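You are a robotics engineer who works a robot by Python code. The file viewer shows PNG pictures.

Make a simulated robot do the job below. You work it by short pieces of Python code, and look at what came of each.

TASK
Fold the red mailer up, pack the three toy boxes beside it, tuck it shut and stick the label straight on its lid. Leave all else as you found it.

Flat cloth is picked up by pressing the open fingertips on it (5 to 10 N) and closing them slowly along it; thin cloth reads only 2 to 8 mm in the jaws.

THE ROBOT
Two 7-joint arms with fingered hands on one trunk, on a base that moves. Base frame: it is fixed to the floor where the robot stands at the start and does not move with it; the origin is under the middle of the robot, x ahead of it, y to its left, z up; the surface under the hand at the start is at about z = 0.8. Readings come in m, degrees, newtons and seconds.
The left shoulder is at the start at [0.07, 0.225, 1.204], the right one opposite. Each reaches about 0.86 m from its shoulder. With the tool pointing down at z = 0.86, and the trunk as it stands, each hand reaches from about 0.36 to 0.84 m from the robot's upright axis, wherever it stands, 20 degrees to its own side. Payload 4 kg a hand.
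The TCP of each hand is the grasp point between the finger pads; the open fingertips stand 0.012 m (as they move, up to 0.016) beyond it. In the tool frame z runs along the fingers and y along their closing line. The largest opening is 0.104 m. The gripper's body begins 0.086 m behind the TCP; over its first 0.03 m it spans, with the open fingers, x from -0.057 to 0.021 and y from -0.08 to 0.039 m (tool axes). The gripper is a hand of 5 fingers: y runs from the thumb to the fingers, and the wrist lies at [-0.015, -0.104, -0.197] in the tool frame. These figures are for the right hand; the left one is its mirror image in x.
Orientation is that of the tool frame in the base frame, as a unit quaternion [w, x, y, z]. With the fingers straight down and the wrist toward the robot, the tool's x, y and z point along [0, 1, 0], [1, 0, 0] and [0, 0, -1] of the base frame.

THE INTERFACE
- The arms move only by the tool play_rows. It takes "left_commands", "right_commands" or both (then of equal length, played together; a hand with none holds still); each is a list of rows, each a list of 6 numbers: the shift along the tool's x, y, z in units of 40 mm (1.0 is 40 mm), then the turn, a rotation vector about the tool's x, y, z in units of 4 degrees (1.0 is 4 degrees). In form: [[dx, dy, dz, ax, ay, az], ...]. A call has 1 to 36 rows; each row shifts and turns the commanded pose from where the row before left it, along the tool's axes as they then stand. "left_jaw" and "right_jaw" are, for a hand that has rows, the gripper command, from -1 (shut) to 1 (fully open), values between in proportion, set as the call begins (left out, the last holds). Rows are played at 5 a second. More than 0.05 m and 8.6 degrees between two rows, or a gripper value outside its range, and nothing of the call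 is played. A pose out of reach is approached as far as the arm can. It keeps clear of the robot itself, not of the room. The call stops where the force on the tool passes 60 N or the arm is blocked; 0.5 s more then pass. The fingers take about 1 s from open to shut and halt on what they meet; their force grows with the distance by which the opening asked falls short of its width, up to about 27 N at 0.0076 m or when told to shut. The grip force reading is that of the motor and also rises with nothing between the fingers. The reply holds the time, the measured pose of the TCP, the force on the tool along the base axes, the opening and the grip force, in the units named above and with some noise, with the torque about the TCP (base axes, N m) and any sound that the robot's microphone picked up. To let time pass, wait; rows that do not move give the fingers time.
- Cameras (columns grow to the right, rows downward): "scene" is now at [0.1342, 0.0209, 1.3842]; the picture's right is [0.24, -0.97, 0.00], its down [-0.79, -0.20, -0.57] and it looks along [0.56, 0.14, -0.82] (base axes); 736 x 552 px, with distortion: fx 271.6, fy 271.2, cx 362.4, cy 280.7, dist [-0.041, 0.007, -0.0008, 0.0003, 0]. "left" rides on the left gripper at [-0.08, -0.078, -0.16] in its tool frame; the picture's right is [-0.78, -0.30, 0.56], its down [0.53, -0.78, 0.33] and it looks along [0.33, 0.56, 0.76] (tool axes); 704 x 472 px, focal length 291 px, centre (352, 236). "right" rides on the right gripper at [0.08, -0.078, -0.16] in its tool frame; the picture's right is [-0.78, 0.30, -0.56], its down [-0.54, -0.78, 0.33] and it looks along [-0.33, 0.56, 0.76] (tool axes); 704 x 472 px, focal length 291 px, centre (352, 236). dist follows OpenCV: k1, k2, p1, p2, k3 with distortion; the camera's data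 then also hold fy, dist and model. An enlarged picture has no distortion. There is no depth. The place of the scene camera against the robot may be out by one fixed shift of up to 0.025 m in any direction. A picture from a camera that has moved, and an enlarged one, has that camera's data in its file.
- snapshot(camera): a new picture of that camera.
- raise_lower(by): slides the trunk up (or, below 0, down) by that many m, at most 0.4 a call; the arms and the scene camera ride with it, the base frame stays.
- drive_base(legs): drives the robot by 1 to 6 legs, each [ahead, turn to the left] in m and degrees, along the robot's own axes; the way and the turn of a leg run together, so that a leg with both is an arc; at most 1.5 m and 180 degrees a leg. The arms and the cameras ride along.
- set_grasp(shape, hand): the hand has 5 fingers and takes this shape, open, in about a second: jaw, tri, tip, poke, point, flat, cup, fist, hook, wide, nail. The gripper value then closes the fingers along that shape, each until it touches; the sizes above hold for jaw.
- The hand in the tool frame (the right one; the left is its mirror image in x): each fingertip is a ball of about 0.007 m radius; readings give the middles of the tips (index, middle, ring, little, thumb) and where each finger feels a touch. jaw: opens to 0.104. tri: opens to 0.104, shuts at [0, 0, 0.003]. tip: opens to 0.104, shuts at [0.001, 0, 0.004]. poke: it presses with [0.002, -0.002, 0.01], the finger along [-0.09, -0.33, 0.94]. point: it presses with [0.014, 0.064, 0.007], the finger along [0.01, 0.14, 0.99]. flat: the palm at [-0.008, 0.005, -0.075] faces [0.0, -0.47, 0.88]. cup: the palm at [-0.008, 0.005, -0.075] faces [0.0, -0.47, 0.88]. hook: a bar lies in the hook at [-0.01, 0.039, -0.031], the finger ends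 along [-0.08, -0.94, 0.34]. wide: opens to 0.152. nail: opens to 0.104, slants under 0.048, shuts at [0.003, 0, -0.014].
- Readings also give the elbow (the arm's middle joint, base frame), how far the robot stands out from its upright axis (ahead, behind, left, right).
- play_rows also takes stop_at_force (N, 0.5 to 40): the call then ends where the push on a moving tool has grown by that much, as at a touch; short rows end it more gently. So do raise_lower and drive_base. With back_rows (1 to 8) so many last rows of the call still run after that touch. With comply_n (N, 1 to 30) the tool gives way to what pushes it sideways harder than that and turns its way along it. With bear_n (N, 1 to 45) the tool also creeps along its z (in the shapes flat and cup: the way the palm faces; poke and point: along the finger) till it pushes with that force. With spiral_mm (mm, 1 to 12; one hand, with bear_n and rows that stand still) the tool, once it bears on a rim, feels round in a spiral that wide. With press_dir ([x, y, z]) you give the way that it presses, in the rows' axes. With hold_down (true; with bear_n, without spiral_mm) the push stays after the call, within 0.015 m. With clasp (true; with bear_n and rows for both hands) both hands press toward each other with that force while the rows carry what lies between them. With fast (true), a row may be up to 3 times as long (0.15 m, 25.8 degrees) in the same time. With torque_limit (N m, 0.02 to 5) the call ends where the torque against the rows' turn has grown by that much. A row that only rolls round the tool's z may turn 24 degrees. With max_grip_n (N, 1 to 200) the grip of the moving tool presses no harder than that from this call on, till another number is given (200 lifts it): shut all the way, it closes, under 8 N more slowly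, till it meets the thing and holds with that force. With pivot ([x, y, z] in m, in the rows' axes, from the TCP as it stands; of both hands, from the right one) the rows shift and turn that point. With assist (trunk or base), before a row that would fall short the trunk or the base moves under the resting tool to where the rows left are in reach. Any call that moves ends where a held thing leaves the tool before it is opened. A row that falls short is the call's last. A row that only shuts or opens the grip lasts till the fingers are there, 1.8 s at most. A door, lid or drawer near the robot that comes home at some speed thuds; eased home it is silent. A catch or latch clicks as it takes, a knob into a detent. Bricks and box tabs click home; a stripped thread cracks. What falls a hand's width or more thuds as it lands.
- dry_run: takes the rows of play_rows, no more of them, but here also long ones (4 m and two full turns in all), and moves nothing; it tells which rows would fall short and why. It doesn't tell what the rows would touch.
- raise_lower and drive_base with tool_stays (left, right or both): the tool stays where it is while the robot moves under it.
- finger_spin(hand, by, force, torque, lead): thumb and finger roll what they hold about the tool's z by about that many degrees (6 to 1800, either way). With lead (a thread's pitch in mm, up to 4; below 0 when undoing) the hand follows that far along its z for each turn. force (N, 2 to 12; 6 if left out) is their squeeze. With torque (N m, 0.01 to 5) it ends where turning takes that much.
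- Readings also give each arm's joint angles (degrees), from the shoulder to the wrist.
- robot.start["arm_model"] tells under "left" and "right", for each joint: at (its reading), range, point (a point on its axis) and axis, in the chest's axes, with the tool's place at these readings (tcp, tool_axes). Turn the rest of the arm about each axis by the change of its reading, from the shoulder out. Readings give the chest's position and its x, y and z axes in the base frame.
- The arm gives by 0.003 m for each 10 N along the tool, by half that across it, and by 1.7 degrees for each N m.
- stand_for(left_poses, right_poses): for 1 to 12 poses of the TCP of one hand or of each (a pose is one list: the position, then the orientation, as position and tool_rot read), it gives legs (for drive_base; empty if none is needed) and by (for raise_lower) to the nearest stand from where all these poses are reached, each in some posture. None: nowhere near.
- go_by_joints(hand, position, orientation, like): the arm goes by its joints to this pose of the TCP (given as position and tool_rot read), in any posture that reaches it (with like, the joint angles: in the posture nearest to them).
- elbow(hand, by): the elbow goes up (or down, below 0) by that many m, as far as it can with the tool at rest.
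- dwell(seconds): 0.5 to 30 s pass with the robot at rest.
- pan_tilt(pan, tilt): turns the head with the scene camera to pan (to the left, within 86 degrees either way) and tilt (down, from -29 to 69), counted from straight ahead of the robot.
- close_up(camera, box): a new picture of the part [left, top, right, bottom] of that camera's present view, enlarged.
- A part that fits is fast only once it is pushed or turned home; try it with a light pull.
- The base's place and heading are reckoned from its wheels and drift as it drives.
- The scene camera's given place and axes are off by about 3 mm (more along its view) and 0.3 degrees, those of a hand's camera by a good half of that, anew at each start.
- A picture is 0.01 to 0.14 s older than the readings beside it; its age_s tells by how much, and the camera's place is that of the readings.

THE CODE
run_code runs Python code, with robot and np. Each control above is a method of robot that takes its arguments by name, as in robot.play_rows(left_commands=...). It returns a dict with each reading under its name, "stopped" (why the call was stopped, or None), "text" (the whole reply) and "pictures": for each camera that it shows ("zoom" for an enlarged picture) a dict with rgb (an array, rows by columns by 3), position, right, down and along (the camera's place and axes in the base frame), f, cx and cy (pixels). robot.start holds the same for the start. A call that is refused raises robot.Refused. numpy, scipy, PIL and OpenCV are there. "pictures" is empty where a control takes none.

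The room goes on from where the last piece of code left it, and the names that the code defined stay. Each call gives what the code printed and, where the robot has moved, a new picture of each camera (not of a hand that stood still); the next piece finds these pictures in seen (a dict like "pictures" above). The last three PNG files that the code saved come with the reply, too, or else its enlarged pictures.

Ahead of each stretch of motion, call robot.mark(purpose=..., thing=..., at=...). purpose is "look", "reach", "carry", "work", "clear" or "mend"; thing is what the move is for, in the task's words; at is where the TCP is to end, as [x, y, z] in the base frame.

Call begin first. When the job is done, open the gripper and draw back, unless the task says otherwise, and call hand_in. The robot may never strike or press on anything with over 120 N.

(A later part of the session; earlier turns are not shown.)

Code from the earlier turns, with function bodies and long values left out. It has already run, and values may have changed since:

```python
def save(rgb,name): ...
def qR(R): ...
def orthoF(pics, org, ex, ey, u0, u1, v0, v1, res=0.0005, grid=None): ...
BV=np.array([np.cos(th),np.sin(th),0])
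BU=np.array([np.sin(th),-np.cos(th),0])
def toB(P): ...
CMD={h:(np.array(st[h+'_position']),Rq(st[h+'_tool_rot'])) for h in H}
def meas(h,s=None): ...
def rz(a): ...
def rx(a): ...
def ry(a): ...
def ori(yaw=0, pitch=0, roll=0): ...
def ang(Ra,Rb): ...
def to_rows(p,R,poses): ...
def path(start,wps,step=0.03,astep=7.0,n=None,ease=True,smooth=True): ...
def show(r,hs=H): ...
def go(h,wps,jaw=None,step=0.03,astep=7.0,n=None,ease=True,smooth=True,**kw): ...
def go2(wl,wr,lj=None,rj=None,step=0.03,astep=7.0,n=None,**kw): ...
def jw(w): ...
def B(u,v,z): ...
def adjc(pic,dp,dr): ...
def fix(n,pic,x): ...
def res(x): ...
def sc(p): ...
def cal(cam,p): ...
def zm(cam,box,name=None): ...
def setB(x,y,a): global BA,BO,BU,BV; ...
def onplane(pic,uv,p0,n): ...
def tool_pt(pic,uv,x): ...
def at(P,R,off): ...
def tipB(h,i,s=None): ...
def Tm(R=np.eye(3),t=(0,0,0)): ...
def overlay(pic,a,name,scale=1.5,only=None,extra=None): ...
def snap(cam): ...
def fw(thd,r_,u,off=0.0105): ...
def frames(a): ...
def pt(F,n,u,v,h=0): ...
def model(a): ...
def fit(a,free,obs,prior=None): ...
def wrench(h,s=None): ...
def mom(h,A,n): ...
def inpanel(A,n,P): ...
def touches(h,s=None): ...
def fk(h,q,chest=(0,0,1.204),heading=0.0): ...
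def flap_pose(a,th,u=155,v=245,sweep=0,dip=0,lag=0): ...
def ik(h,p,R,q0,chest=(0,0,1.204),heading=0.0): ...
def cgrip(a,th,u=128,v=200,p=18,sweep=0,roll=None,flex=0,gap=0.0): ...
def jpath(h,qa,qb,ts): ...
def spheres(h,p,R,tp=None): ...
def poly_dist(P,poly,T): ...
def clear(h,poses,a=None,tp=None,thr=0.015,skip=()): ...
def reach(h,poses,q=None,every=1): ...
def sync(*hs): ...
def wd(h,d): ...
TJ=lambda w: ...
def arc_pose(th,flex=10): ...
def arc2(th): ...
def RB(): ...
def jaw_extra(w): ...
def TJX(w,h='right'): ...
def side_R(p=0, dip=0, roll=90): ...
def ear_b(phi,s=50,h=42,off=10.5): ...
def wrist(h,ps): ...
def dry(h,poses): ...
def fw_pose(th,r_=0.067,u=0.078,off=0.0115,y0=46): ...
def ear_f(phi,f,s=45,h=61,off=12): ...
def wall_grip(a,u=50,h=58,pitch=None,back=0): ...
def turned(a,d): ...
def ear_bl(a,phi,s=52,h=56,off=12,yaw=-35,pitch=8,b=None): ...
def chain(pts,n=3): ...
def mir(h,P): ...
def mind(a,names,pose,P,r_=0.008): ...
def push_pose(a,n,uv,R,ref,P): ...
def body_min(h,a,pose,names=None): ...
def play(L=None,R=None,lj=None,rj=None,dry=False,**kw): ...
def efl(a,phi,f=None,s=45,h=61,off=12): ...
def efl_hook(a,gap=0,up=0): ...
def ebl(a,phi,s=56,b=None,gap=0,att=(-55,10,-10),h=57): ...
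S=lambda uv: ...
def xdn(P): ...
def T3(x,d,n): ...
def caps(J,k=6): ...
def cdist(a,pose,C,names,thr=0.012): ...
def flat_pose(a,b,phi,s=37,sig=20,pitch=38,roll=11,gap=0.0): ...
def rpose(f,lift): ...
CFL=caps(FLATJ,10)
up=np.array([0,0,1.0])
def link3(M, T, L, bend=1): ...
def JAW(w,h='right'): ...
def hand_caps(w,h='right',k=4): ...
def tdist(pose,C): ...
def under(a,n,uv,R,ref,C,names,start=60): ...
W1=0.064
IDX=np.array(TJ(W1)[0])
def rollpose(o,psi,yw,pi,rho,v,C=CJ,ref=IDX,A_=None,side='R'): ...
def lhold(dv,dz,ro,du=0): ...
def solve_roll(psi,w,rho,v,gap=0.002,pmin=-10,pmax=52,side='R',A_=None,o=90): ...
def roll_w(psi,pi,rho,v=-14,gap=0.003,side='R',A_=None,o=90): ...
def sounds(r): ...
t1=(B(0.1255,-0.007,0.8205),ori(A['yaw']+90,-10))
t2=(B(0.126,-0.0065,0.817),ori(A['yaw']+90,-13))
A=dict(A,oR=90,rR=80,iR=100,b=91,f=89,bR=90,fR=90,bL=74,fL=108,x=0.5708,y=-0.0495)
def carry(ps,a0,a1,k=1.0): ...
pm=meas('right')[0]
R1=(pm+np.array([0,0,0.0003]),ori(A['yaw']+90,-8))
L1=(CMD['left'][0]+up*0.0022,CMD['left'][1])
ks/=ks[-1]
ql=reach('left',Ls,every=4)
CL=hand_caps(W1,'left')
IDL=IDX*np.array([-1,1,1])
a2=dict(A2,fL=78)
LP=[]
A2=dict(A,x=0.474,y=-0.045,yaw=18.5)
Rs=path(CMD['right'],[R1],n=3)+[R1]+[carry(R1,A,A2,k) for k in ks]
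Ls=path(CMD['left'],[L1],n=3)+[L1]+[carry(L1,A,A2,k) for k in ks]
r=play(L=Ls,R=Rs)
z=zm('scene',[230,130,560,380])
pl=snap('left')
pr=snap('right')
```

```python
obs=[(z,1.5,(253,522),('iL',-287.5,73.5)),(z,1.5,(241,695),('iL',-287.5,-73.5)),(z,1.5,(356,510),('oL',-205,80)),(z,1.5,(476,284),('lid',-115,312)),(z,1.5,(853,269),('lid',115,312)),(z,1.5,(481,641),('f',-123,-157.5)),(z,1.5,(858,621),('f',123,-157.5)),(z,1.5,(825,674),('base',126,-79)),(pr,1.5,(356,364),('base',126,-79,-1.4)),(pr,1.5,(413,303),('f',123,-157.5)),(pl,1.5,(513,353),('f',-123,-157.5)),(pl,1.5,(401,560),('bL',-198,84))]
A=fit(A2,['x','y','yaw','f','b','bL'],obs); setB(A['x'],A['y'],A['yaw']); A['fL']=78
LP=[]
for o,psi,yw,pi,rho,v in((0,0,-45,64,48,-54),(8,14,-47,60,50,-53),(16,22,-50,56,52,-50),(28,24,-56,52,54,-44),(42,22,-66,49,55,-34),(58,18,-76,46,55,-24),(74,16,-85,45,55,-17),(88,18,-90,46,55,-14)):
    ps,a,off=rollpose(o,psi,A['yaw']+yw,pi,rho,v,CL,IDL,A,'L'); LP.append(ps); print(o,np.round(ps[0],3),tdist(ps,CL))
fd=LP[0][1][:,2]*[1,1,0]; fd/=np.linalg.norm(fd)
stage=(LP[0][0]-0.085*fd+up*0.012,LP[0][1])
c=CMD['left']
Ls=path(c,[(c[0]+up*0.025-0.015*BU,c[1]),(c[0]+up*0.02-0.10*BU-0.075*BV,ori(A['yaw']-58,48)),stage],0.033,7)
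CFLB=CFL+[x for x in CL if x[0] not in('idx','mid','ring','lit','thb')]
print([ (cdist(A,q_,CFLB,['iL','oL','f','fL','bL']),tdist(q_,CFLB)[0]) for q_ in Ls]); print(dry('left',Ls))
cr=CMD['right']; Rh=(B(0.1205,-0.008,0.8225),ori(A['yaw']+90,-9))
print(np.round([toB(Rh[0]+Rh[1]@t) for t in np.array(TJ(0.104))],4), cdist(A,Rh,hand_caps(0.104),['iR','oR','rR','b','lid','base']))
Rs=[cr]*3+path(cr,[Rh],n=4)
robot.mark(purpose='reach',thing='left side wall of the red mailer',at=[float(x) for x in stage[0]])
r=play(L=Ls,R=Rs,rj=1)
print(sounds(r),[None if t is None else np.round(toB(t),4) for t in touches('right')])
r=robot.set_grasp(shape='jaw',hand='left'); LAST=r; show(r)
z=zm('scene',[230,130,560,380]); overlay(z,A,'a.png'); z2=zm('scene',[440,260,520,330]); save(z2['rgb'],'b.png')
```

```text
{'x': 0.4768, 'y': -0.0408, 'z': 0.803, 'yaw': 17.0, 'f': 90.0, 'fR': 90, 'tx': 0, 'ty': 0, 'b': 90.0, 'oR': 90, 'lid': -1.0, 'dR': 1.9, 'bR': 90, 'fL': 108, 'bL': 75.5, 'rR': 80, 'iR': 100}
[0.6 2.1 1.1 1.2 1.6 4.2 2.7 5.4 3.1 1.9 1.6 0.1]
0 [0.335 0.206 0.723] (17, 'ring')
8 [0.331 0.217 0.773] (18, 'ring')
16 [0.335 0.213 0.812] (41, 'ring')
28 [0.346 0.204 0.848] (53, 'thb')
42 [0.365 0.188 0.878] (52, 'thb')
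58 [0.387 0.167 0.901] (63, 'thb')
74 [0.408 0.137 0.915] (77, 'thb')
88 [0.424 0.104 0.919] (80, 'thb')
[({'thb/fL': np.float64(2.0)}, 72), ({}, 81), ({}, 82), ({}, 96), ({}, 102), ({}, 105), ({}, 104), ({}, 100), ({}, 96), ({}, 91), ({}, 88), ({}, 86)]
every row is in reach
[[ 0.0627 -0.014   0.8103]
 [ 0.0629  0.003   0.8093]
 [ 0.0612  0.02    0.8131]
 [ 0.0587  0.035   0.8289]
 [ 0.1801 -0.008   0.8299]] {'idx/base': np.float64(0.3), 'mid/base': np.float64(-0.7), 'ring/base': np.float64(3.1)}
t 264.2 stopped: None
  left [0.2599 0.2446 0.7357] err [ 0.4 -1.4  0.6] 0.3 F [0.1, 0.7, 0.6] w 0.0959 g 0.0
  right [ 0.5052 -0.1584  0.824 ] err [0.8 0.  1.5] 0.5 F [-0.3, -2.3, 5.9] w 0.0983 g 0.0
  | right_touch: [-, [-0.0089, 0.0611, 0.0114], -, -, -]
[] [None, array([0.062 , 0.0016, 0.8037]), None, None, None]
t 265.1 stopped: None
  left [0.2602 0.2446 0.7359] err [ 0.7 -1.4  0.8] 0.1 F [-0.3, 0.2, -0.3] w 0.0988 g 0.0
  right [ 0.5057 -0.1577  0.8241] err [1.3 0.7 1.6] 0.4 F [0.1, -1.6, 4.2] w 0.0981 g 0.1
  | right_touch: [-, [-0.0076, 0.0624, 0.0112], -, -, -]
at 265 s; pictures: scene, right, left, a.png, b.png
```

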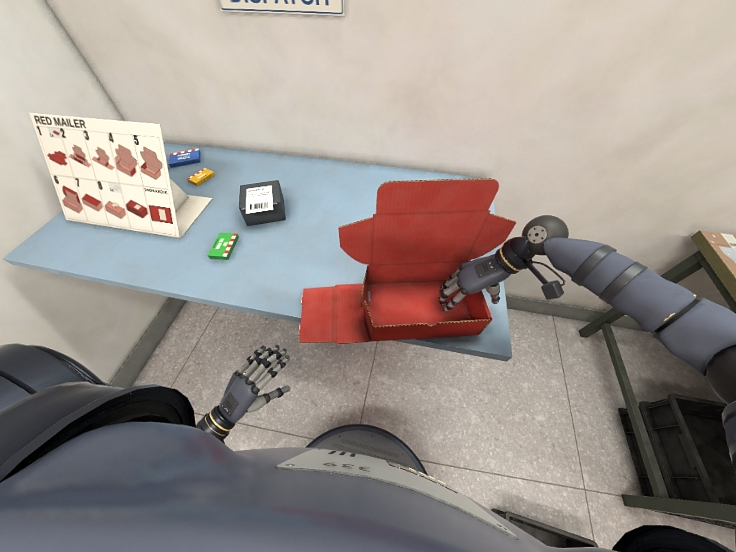

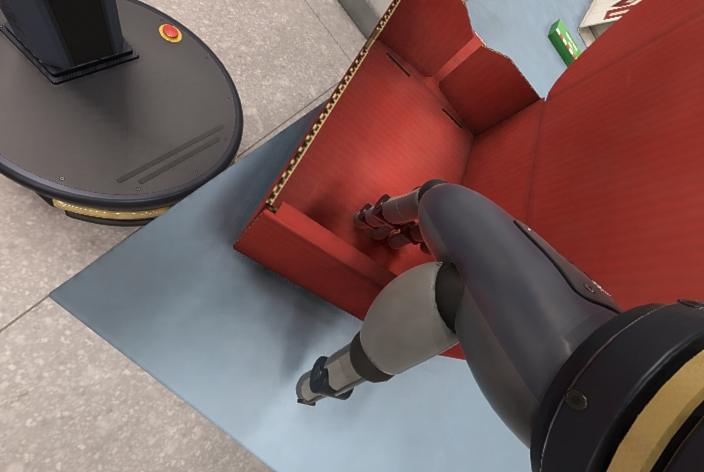

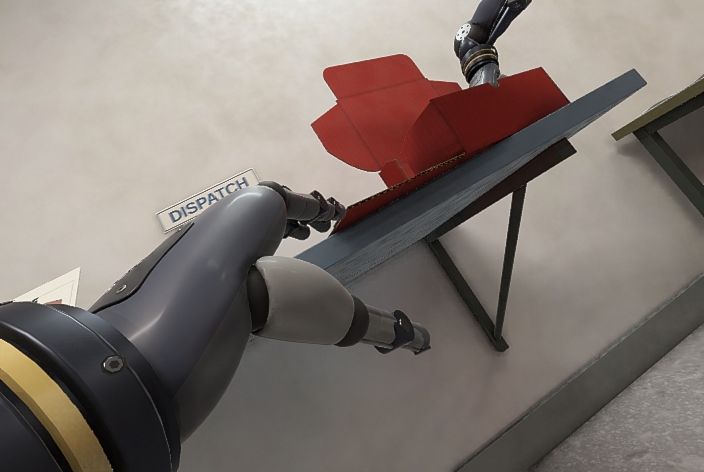

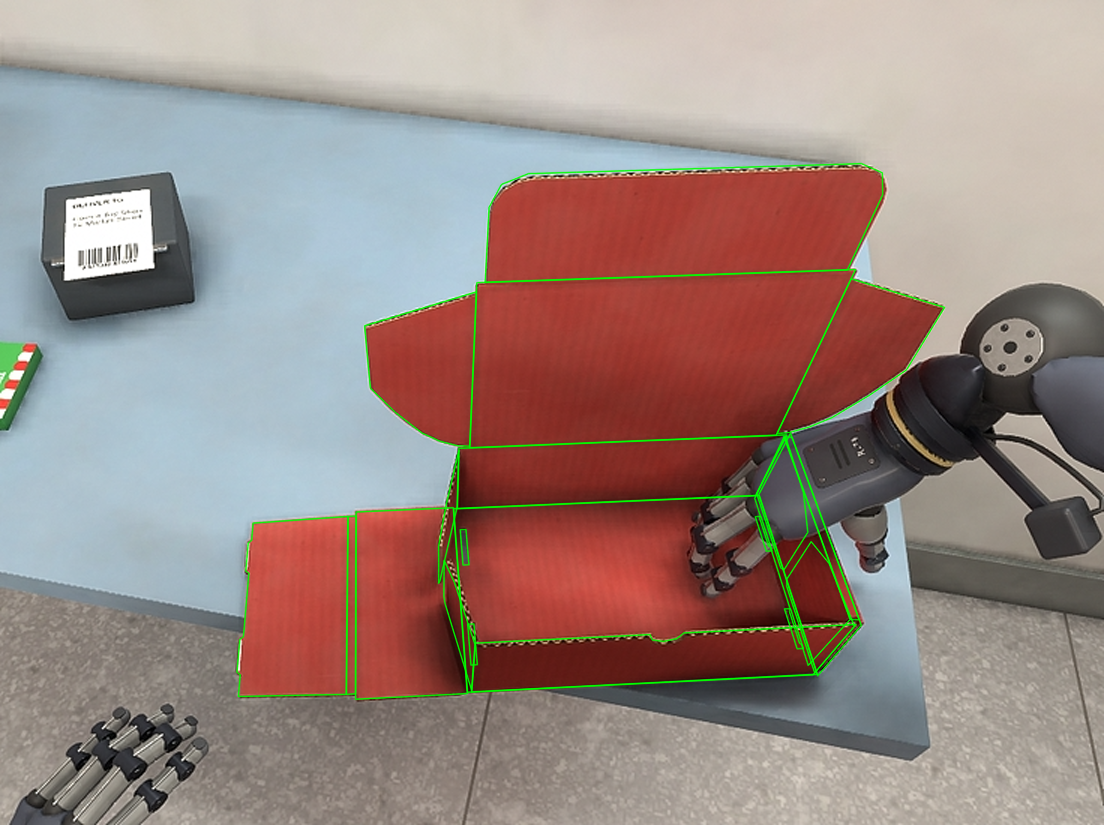

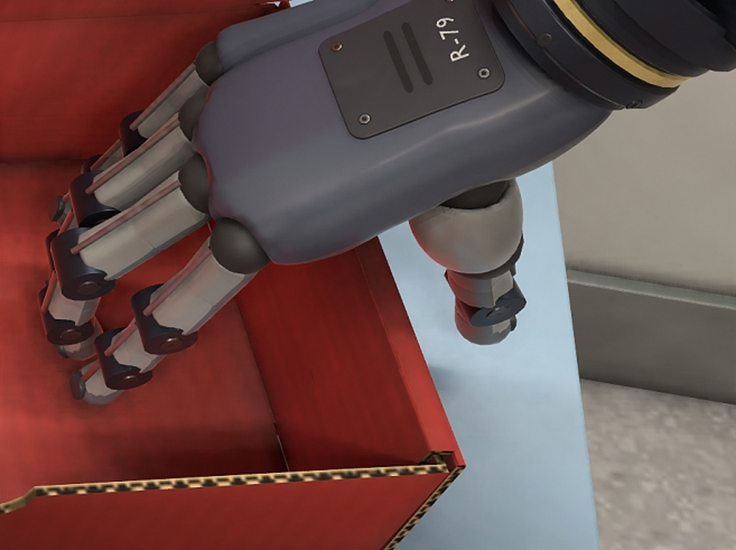

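```python
pre=(LP[0][0]-0.03*fd-up*0.008,LP[0][1])
Ls=path(CMD['left'],[pre,LP[0]],0.022,7); Rs=path(CMD['right'],[(Rh[0]-up*0.006,Rh[1])],n=3)
r=play(L=Ls,R=Rs,lj=jw(W1))
Ls=path(CMD['left'],LP[1:4],0.02,6)
robot.mark(purpose='work',thing='left side wall of the red mailer',at=[float(x) for x in Ls[-1][0]])
r=play(L=Ls)
a=dict(A,oL=28,rL=12,iL=12)
print(sounds(r),[None if t is None else inpanel(a,'iL',t) for t in touches('left')])
z=zm('scene',[270,210,510,390]); overlay(z,a,'a.png'); pl=snap('left'); overlay(pl,a,'b.png')
```

```text
t 266.8 stopped: None
  left [0.3346 0.2061 0.7229] err [ 0.1  0.  -0.2] 0.1 F [-0.1, 1.0, 0.5] w 0.0634 g 0.1
  right [ 0.5048 -0.1566  0.822 ] err [0.4 1.8 5.5] 1.4 F [-1.4, -3.5, 13.4] w 0.0981 g 0.1
  | right_touch: [-, [-0.008, 0.0607, 0.0122], -, -, -]
t 268.8 stopped: None
  left [0.3453 0.2053 0.847 ] err [-0.4  1.6 -0.8] 0.3 F [0.0, 0.3, -0.6] w 0.0634 g 0.0
  right [ 0.5064 -0.1571  0.8218] err [2.  1.3 5.3] 1.3 F [-0.2, -3.8, 13.4] w 0.098 g 0.0
  | left_touch: [[-0.0111, 0.0516, -0.0158], -, -, -, -]
  | right_touch: [-, [-0.0076, 0.0633, 0.0119], -, -, -]
[] [array([-284.9,  -52.2,   -7.5]), None, None, None, None]
at 269 s; pictures: scene, left, a.png, b.png
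```

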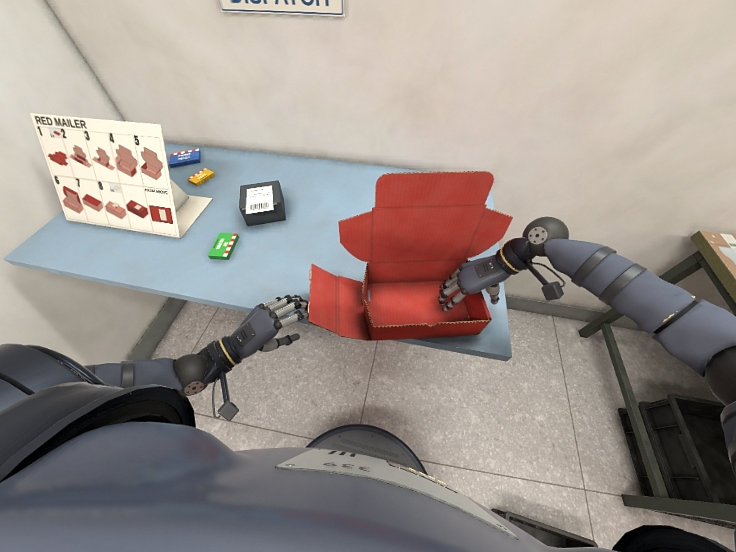

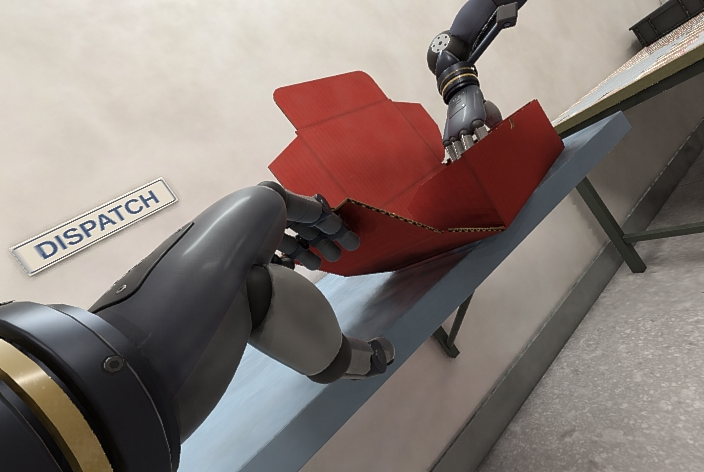

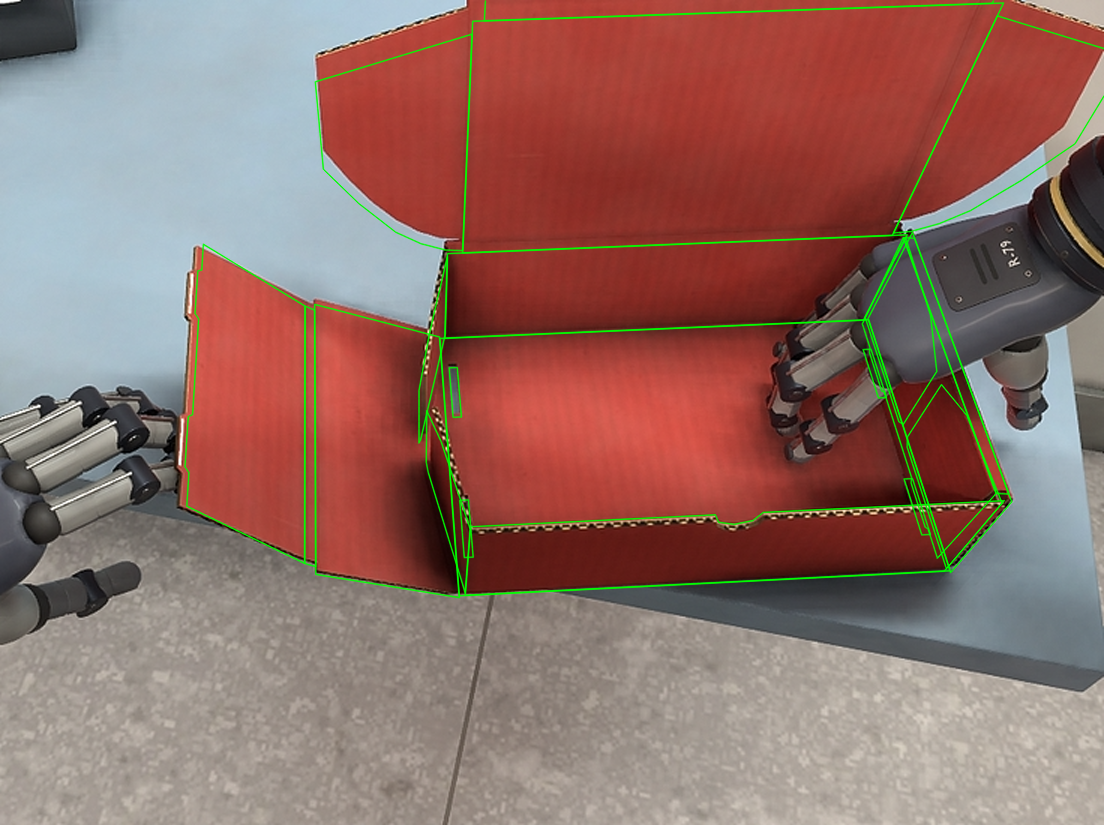

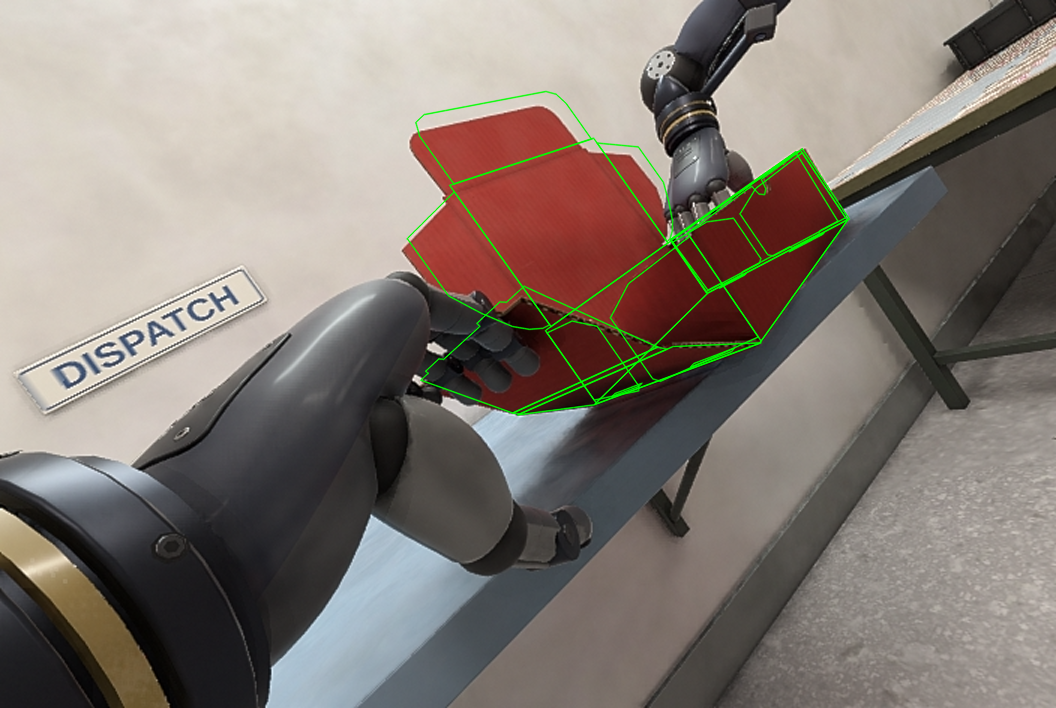

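```python
A=dict(A,b=86,bL=90,fL=90)
RPL=[solve_roll(psi,W1,55,-14,side='L') for psi in(35,50,65)]
Ls=path(CMD['left'],LP[4:]+RPL,0.018,5.5); print(len(Ls),dry('left',Ls))
robot.mark(purpose='work',thing='left side wall of the red mailer',at=[float(x) for x in Ls[-1][0]])
r=play(L=Ls)
a=dict(A,oL=90,rL=35,iL=25)
print(sounds(r),[None if t is None else inpanel(a,'iL',t) for t in touches('left')])
z=zm('scene',[310,230,510,380]); overlay(z,a,'a.png'); pl=snap('left'); overlay(pl,a,'b.png'); pr=zm('right',[300,0,570,181]); overlay(pr,a,'c.png')
```

```text
psi 35 w 0.064 pitch 52.0 gap 16.7 thumb z 76 tcp [-0.129 -0.008  0.911] {'idx/iL': np.float64(2.4), 'mid/iL': np.float64(1.4), 'ring/iL': np.float64(5.3)} (70, 'thb')
psi 50 w 0.064 pitch 52.0 gap 3.1 thumb z 68 tcp [-0.115 -0.008  0.904] {'idx/iL': np.float64(2.4), 'mid/iL': np.float64(1.4), 'ring/iL': np.float64(5.5), 'thb/oL': np.float64(1.5), 'thb/rL': np.float64(6.5)} (62, 'thb')
psi 65 w 0.064 pitch 42.0 gap 1.9 thumb z 67 tcp [-0.109 -0.008  0.898] {'idx/iL': np.float64(2.4), 'mid/iL': np.float64(1.4), 'ring/iL': np.float64(5.5), 'thb/oL': np.float64(0.3), 'thb/rL': np.float64(6.9)} (61, 'thb')
15 every row is in reach
t 272.2 stopped: None
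  left [0.4367 0.0622 0.8978] err [-0.6  1.3 -0.3] 0.2 F [-0.3, 1.0, 1.9] w 0.0637 g 0.1
  right [ 0.5064 -0.1566  0.822 ] err [2.  1.8 5.5] 1.3 F [0.1, -4.1, 12.8] w 0.0984 g 0.0
  | left_touch: [-, [0.0098, 0.0395, 0.0114], -, -, -]
  | right_touch: [-, [-0.0078, 0.0624, 0.0106], -, -, -]
[] [None, array([-268.1,    1.7,   -0.2]), None, None, None]
at 272 s; pictures: scene, left, a.png, b.png, c.png
```

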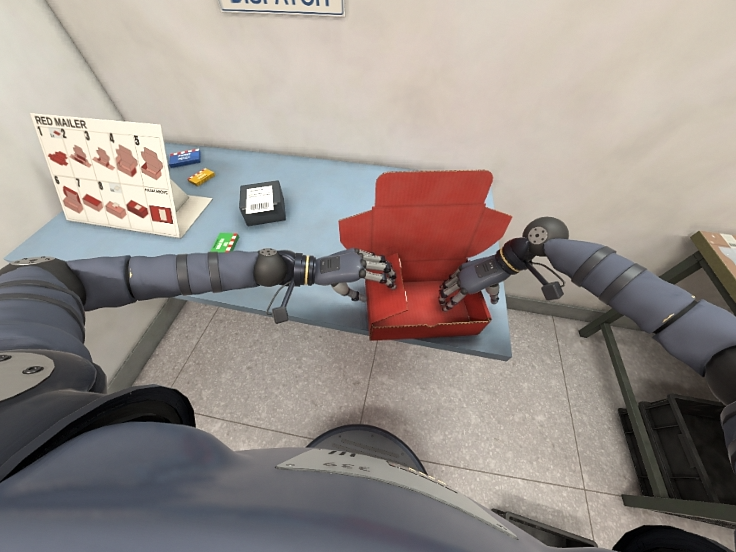

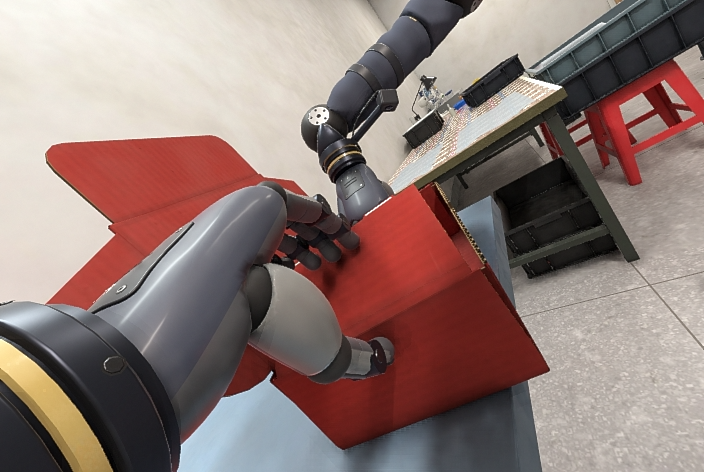

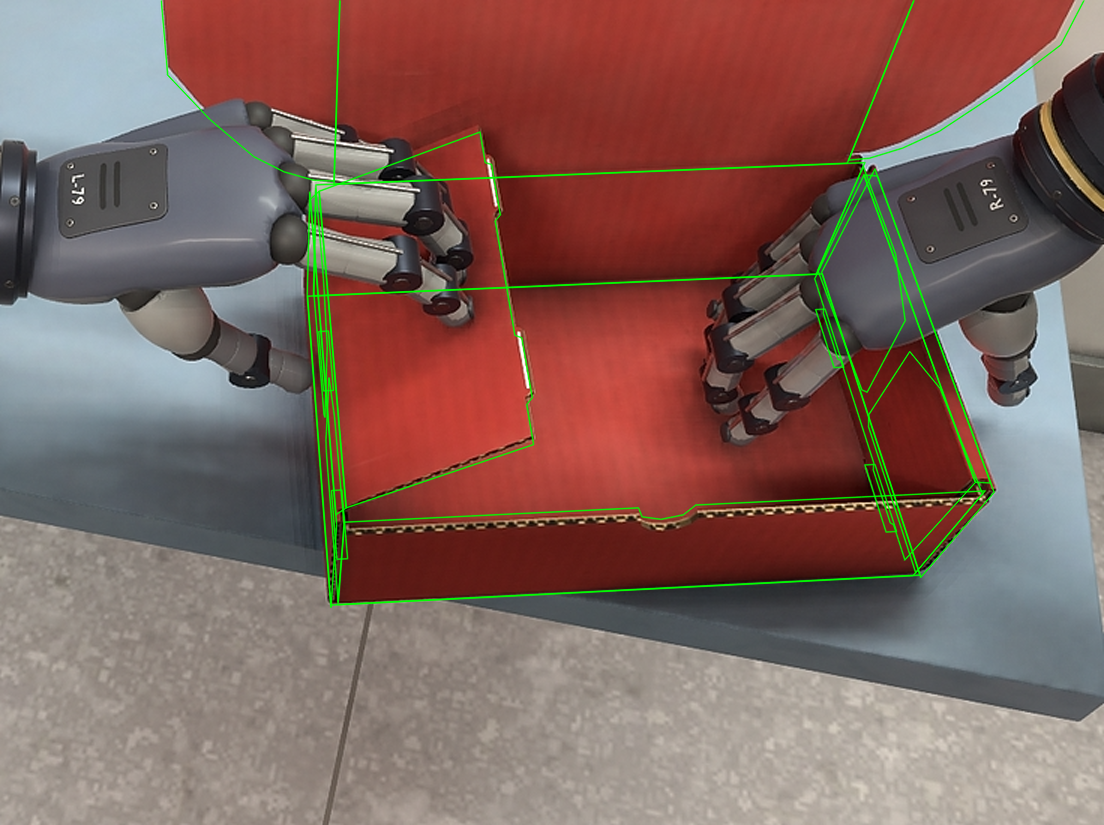

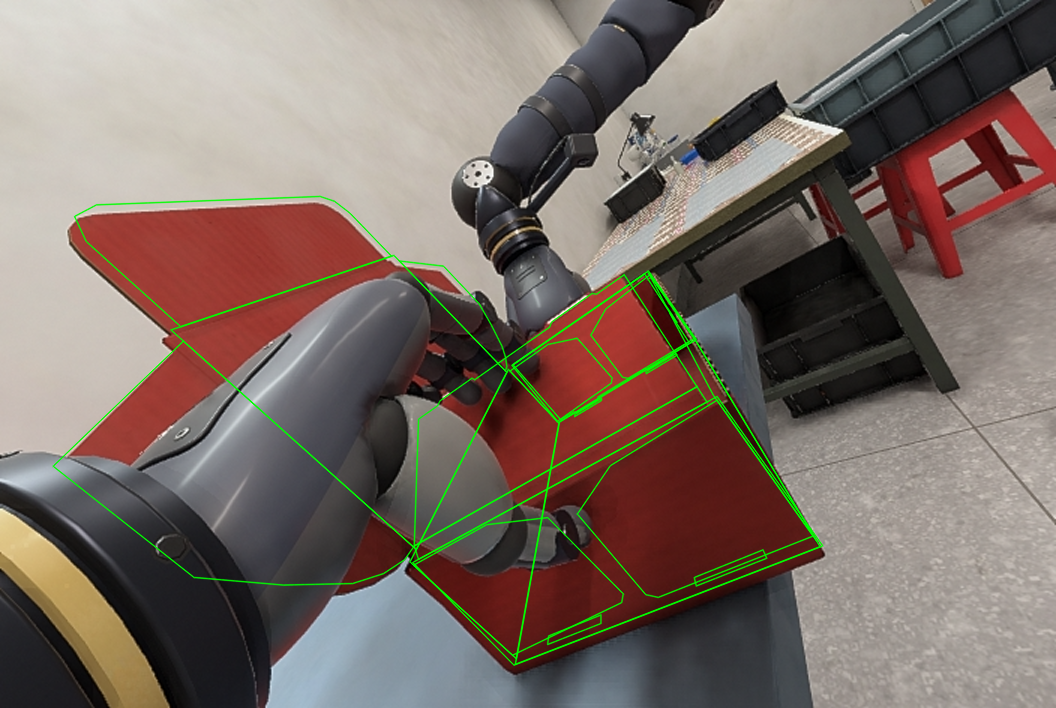

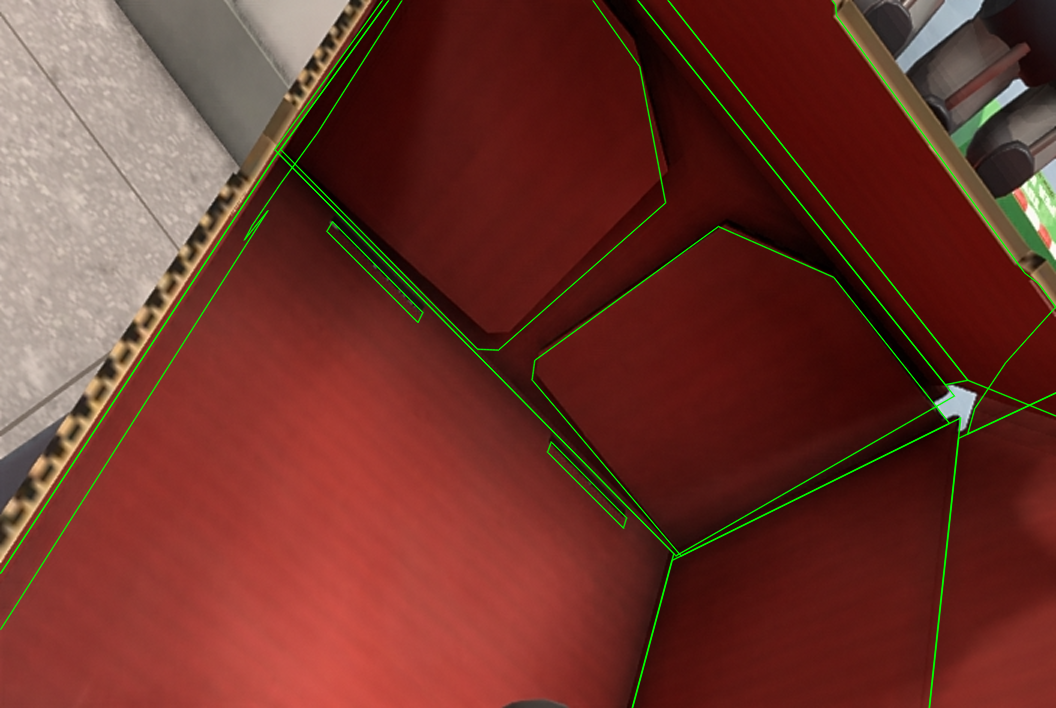

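```python
RPL=[solve_roll(psi,W1,53,-14,gap=g,side='L') for psi,g in((80,.002),(95,.003),(108,.004))]
STL=[roll_w(psi,pi,rho,side='L') for psi,pi,rho in((125,15,50),(142,10,52),(157,5,54))]
Ls=path(CMD['left'],RPL,0.012,4.5); print(len(Ls),dry('left',Ls+[s[0] for s in STL]))
robot.mark(purpose='work',thing='left inner wall of the red mailer',at=[float(x) for x in STL[-1][0][0]])
r=play(L=Ls)
if np.linalg.norm(r['left_wrist_force'])<6:
  for ps_,w in STL:
    r=play(L=path(CMD['left'],[ps_],n=2),lj=jw(w),max_grip_n=6)
    print([None if t is None else np.round(toB(t),3) for t in touches('left')])
    if r['stopped'] or np.linalg.norm(r['left_wrist_force'])>8: break
a=dict(A,oL=90,rL=80,iL=75,b=85,f=86)
z=zm('scene',[310,230,510,380]); overlay(z,a,'a.png'); pr=zm('right',[300,0,570,181]); overlay(pr,a,'c.png')
```

```text
psi 80 w 0.064 pitch 34.0 gap 2.4 thumb z 62 tcp [-0.106 -0.008  0.889] {'idx/iL': np.float64(2.3), 'mid/iL': np.float64(1.4), 'ring/iL': np.float64(5.5), 'thb/oL': np.float64(0.8)} (56, 'thb')
psi 95 w 0.064 pitch 26.0 gap 3.4 thumb z 57 tcp [-0.104 -0.008  0.88 ] {'idx/iL': np.float64(2.3), 'mid/iL': np.float64(1.4), 'ring/iL': np.float64(5.3), 'thb/oL': np.float64(1.8)} (52, 'thb')
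psi 108 w 0.064 pitch 24.0 gap 3.8 thumb z 47 tcp [-0.103 -0.008  0.868] {'idx/iL': np.float64(2.1), 'mid/iL': np.float64(1.4), 'ring/iL': np.float64(5.0), 'thb/oL': np.float64(2.2)} (41, 'thb')
psi 125 w 0.0531 thumb z 47 tcp [-0.1055 -0.008   0.8604] {'idx/iL': np.float64(2.0), 'mid/iL': np.float64(1.4), 'ring/iL': np.float64(4.7), 'thb/oL': np.float64(1.4)}
psi 142 w 0.0457 thumb z 38 tcp [-0.1084 -0.008   0.8482] {'idx/iL': np.float64(1.9), 'mid/iL': np.float64(1.4), 'ring/iL': np.float64(4.2), 'thb/oL': np.float64(1.4)}
psi 157 w 0.0358 thumb z 32 tcp [-0.1128 -0.008   0.839 ] {'idx/iL': np.float64(1.7), 'mid/iL': np.float64(1.4), 'ring/iL': np.float64(3.6), 'thb/oL': np.float64(1.4)}
7 every row is in reach
t 274.2 stopped: None
  left [0.438  0.0557 0.8681] err [-0.9 -0.   0.2] 0.3 F [0.0, -1.6, 1.7] w 0.0646 g 0.1
  right [ 0.5062 -0.1562  0.8227] err [1.8 2.2 6.2] 1.5 F [0.3, -2.9, 13.4] w 0.0984 g 0.1
  | left_touch: [-, [0.012, 0.0399, 0.0122], -, -, -]
  | right_touch: [-, [-0.0078, 0.0617, 0.0118], -, -, -]
t 275.0 stopped: None
  left [0.4382 0.0583 0.8618] err [-0.   0.6  1.4] 0.6 F [-0.2, -1.6, 2.2] w 0.0571 g 4.4
  right [ 0.5058 -0.1564  0.8225] err [1.4 2.  6. ] 1.4 F [0.9, -2.5, 12.6] w 0.0982 g 0.0
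  | left_touch: [[-0.0061, 0.0353, 0.0083], [0.0122, 0.0393, 0.0118], -, -, -]
  | right_touch: [-, [-0.0079, 0.0616, 0.0107], -, -, -]
[array([-0.07 , -0.014,  0.863]), array([-0.065,  0.004,  0.861]), None, None, None]
t 276.0 stopped: None
  left [0.4367 0.0612 0.8499] err [-0.7  0.7  1.7] 0.4 F [-0.3, 0.6, 3.7] w 0.0442 g 2.9
  right [ 0.5057 -0.1558  0.8225] err [1.3 2.6 6. ] 1.4 F [0.8, -2.9, 12.1] w 0.0981 g 0.0
  | left_touch: [[-0.0061, 0.0259, 0.0068], [0.0108, 0.0251, 0.0067], -, -, [-0.0002, -0.0187, 0.0032]]
  | right_touch: [-, [-0.0082, 0.062, 0.011], -, -, -]
[array([-0.083, -0.014,  0.848]), array([-0.083,  0.002,  0.848]), None, None, array([-0.127, -0.009,  0.843])]
t 276.9 stopped: None
  left [0.4376 0.0645 0.8399] err [ 1.5 -0.2  0.9] 0.4 F [-0.1, -0.2, 4.0] w 0.039 g 6.0
  right [ 0.5058 -0.1561  0.8229] err [1.4 2.3 6.4] 1.6 F [-0.4, -3.6, 13.3] w 0.0985 g 0.1
  | left_touch: [[-0.0058, 0.0219, 0.006], [0.011, 0.0226, 0.0059], -, -, [-0.0002, -0.015, 0.0031]]
  | right_touch: [-, [-0.0082, 0.0615, 0.0124], -, -, -]
[array([-0.09 , -0.012,  0.836]), array([-0.089,  0.005,  0.836]), None, None, array([-0.127, -0.007,  0.835])]
at 277 s; pictures: scene, left, a.png, c.png
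```

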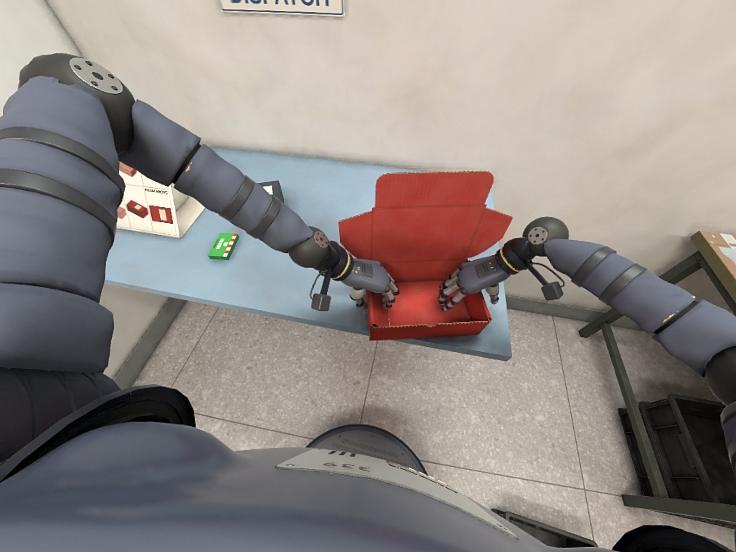

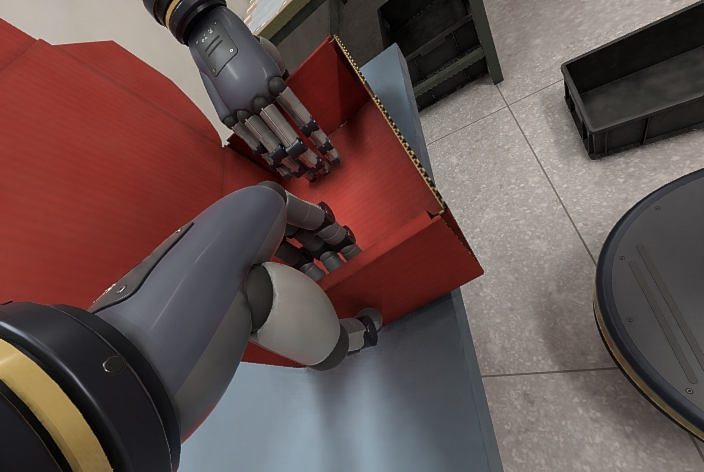

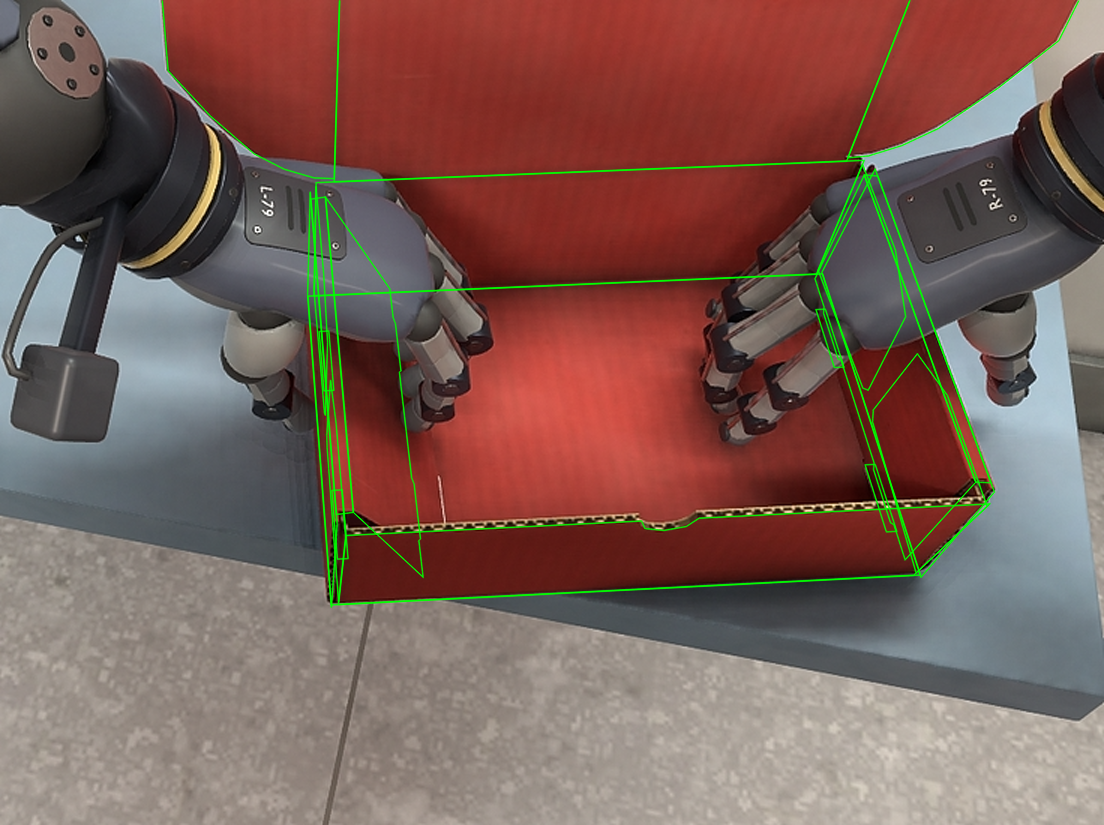

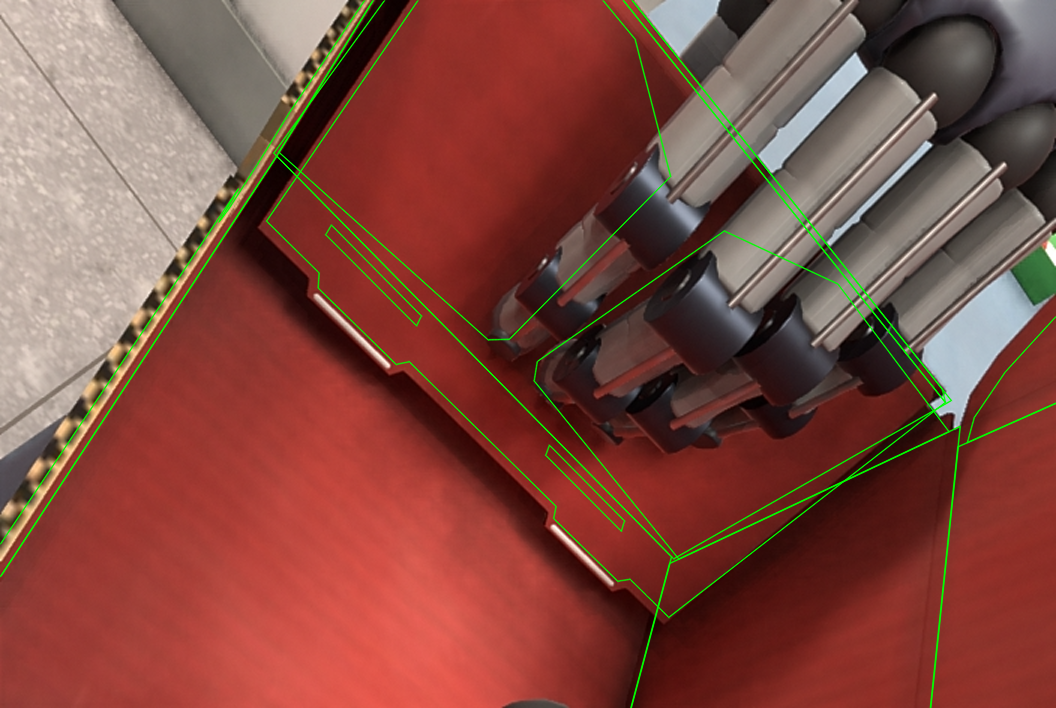

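```python
yl=A['yaw']-90
t0=(B(-0.118,-0.008,0.8365),ori(yl,4)); tg=(B(-0.1228,-0.008,0.837),ori(yl,6))
robot.mark(purpose='work',thing='left inner wall of the red mailer',at=[float(x) for x in tg[0]])
r=play(L=[t0],lj=jw(0.022),max_grip_n=14)
r=play(L=path(CMD['left'],[tg],n=2)+[tg]*3,lj=-1,max_grip_n=200)
print(sounds(r),[None if t is None else np.round(toB(t),4) for t in touches('left')])
pr=zm('right',[360,30,490,160]); save(pr['rgb'],'c.png')
```

```text
t 278.1 stopped: None
  left [0.4337 0.0705 0.8376] err [-0.9  0.8  1.1] 0.4 F [0.7, 3.3, 0.1] w 0.0284 g 14.1
  right [ 0.506  -0.1557  0.8228] err [1.6 2.7 6.3] 1.5 F [0.3, -2.0, 12.9] w 0.0985 g 0.0
  | left_touch: [[-0.005, 0.0149, 0.0036], [0.0108, 0.0154, 0.0037], -, -, [-0.0006, -0.0083, 0.0014]]
  | right_touch: [-, [-0.0083, 0.0621, 0.011], -, -, -]
t 279.7 stopped: None
  left [0.4329 0.076  0.8364] err [-0.3  1.8 -0.6] 0.5 F [-1.2, 1.9, 0.1] w 0.0158 g 27.3
  right [ 0.5058 -0.1557  0.8228] err [1.4 2.7 6.3] 1.5 F [0.9, -2.2, 13.2] w 0.0983 g 0.1
  | left_mean force: [-0.53, 0.26, 1.43]
  | left_touch: [[-0.0056, 0.0076, 0.0022], [0.0112, 0.0085, 0.001], [0.0282, 0.0083, -0.0029], [0.0429, 0.0104, -0.0124], [-0.0003, -0.0014, 0.0006]]
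  | right_mean force: [0.07, -1.96, 12.42]
  | right_touch: [-, [-0.0081, 0.0614, 0.0116], -, -, -]
[] [array([-0.1167, -0.0133,  0.835 ]), array([-0.1161,  0.0035,  0.8363]), array([-0.1168,  0.0205,  0.8402]), array([-0.1158,  0.0352,  0.8499]), array([-0.1259, -0.0081,  0.8357])]
at 280 s; pictures: scene, left, c.png
```

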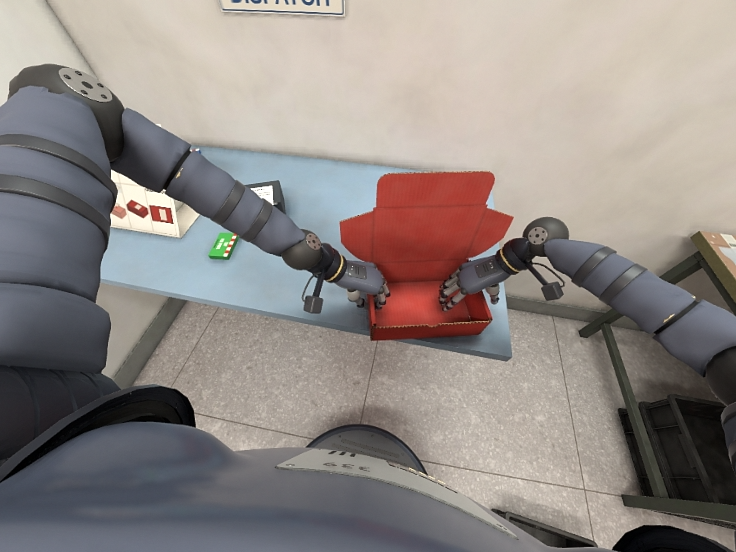

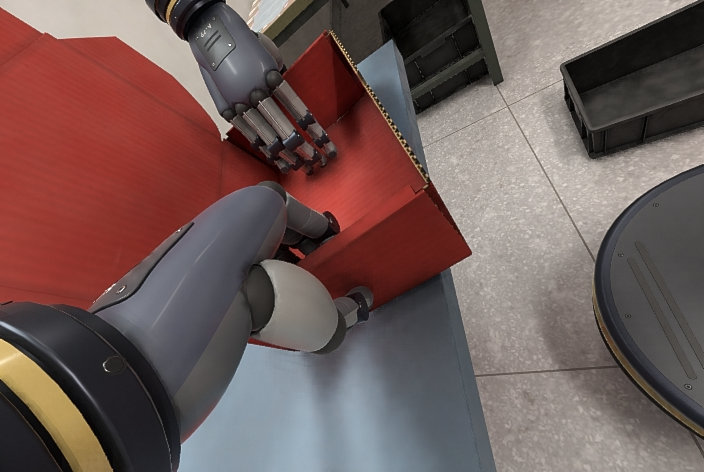

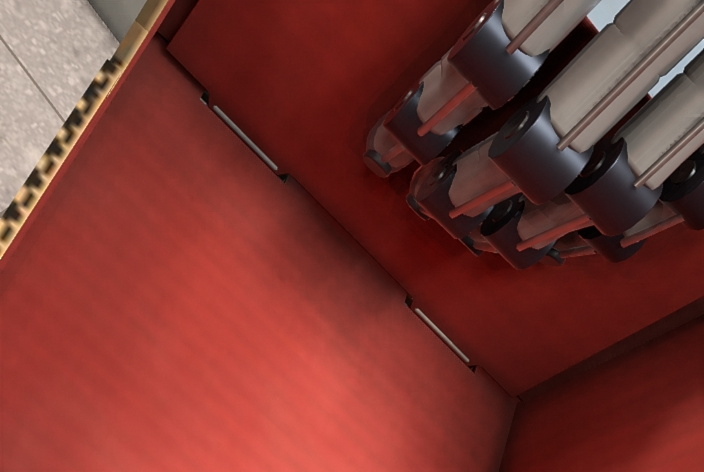

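```python
t1=(B(-0.1235,-0.008,0.829),ori(yl,0)); t2=(B(-0.1245,-0.0075,0.8205),ori(yl,-7))
r=play(L=path(CMD['left'],[t1,t2],n=6,ease=False)+[t2]*2)
print(sounds(r),[None if t is None else np.round(toB(t),4) for t in touches('left')])
pr=zm('right',[360,30,490,160]); save(pr['rgb'],'c.png')
```

```text
t 281.8 stopped: None
  left [0.4321 0.0731 0.8343] err [-1.1 -2.9 13.8] 1.0 F [-0.8, 1.6, 29.7] w 0.0127 g 27.2
  right [ 0.5044 -0.1565  0.8227] err [0.  1.9 6.2] 1.1 F [3.2, -2.4, 11.0] w 0.0981 g 0.1
  | left_mean force: [-1.04, 2.55, 30.14]
  | left_touch: [[-0.0071, 0.0058, 0.0018], [0.0109, 0.0056, 0.0019], [0.027, 0.0047, -0.0006], -, [0.0001, -0.0041, -0.0001]]
  | right_mean force: [2.3, -2.25, 11.03]
  | right_touch: [-, [-0.0079, 0.0622, 0.0115], -, -, -]
  | heard: click, click
['heard: click, click'] [array([-0.1165, -0.0165,  0.8318]), array([-0.1167,  0.0015,  0.8319]), array([-0.1173,  0.0176,  0.8347]), None, array([-0.1261, -0.0093,  0.8348])]
at 282 s; pictures: scene, left, c.png
```

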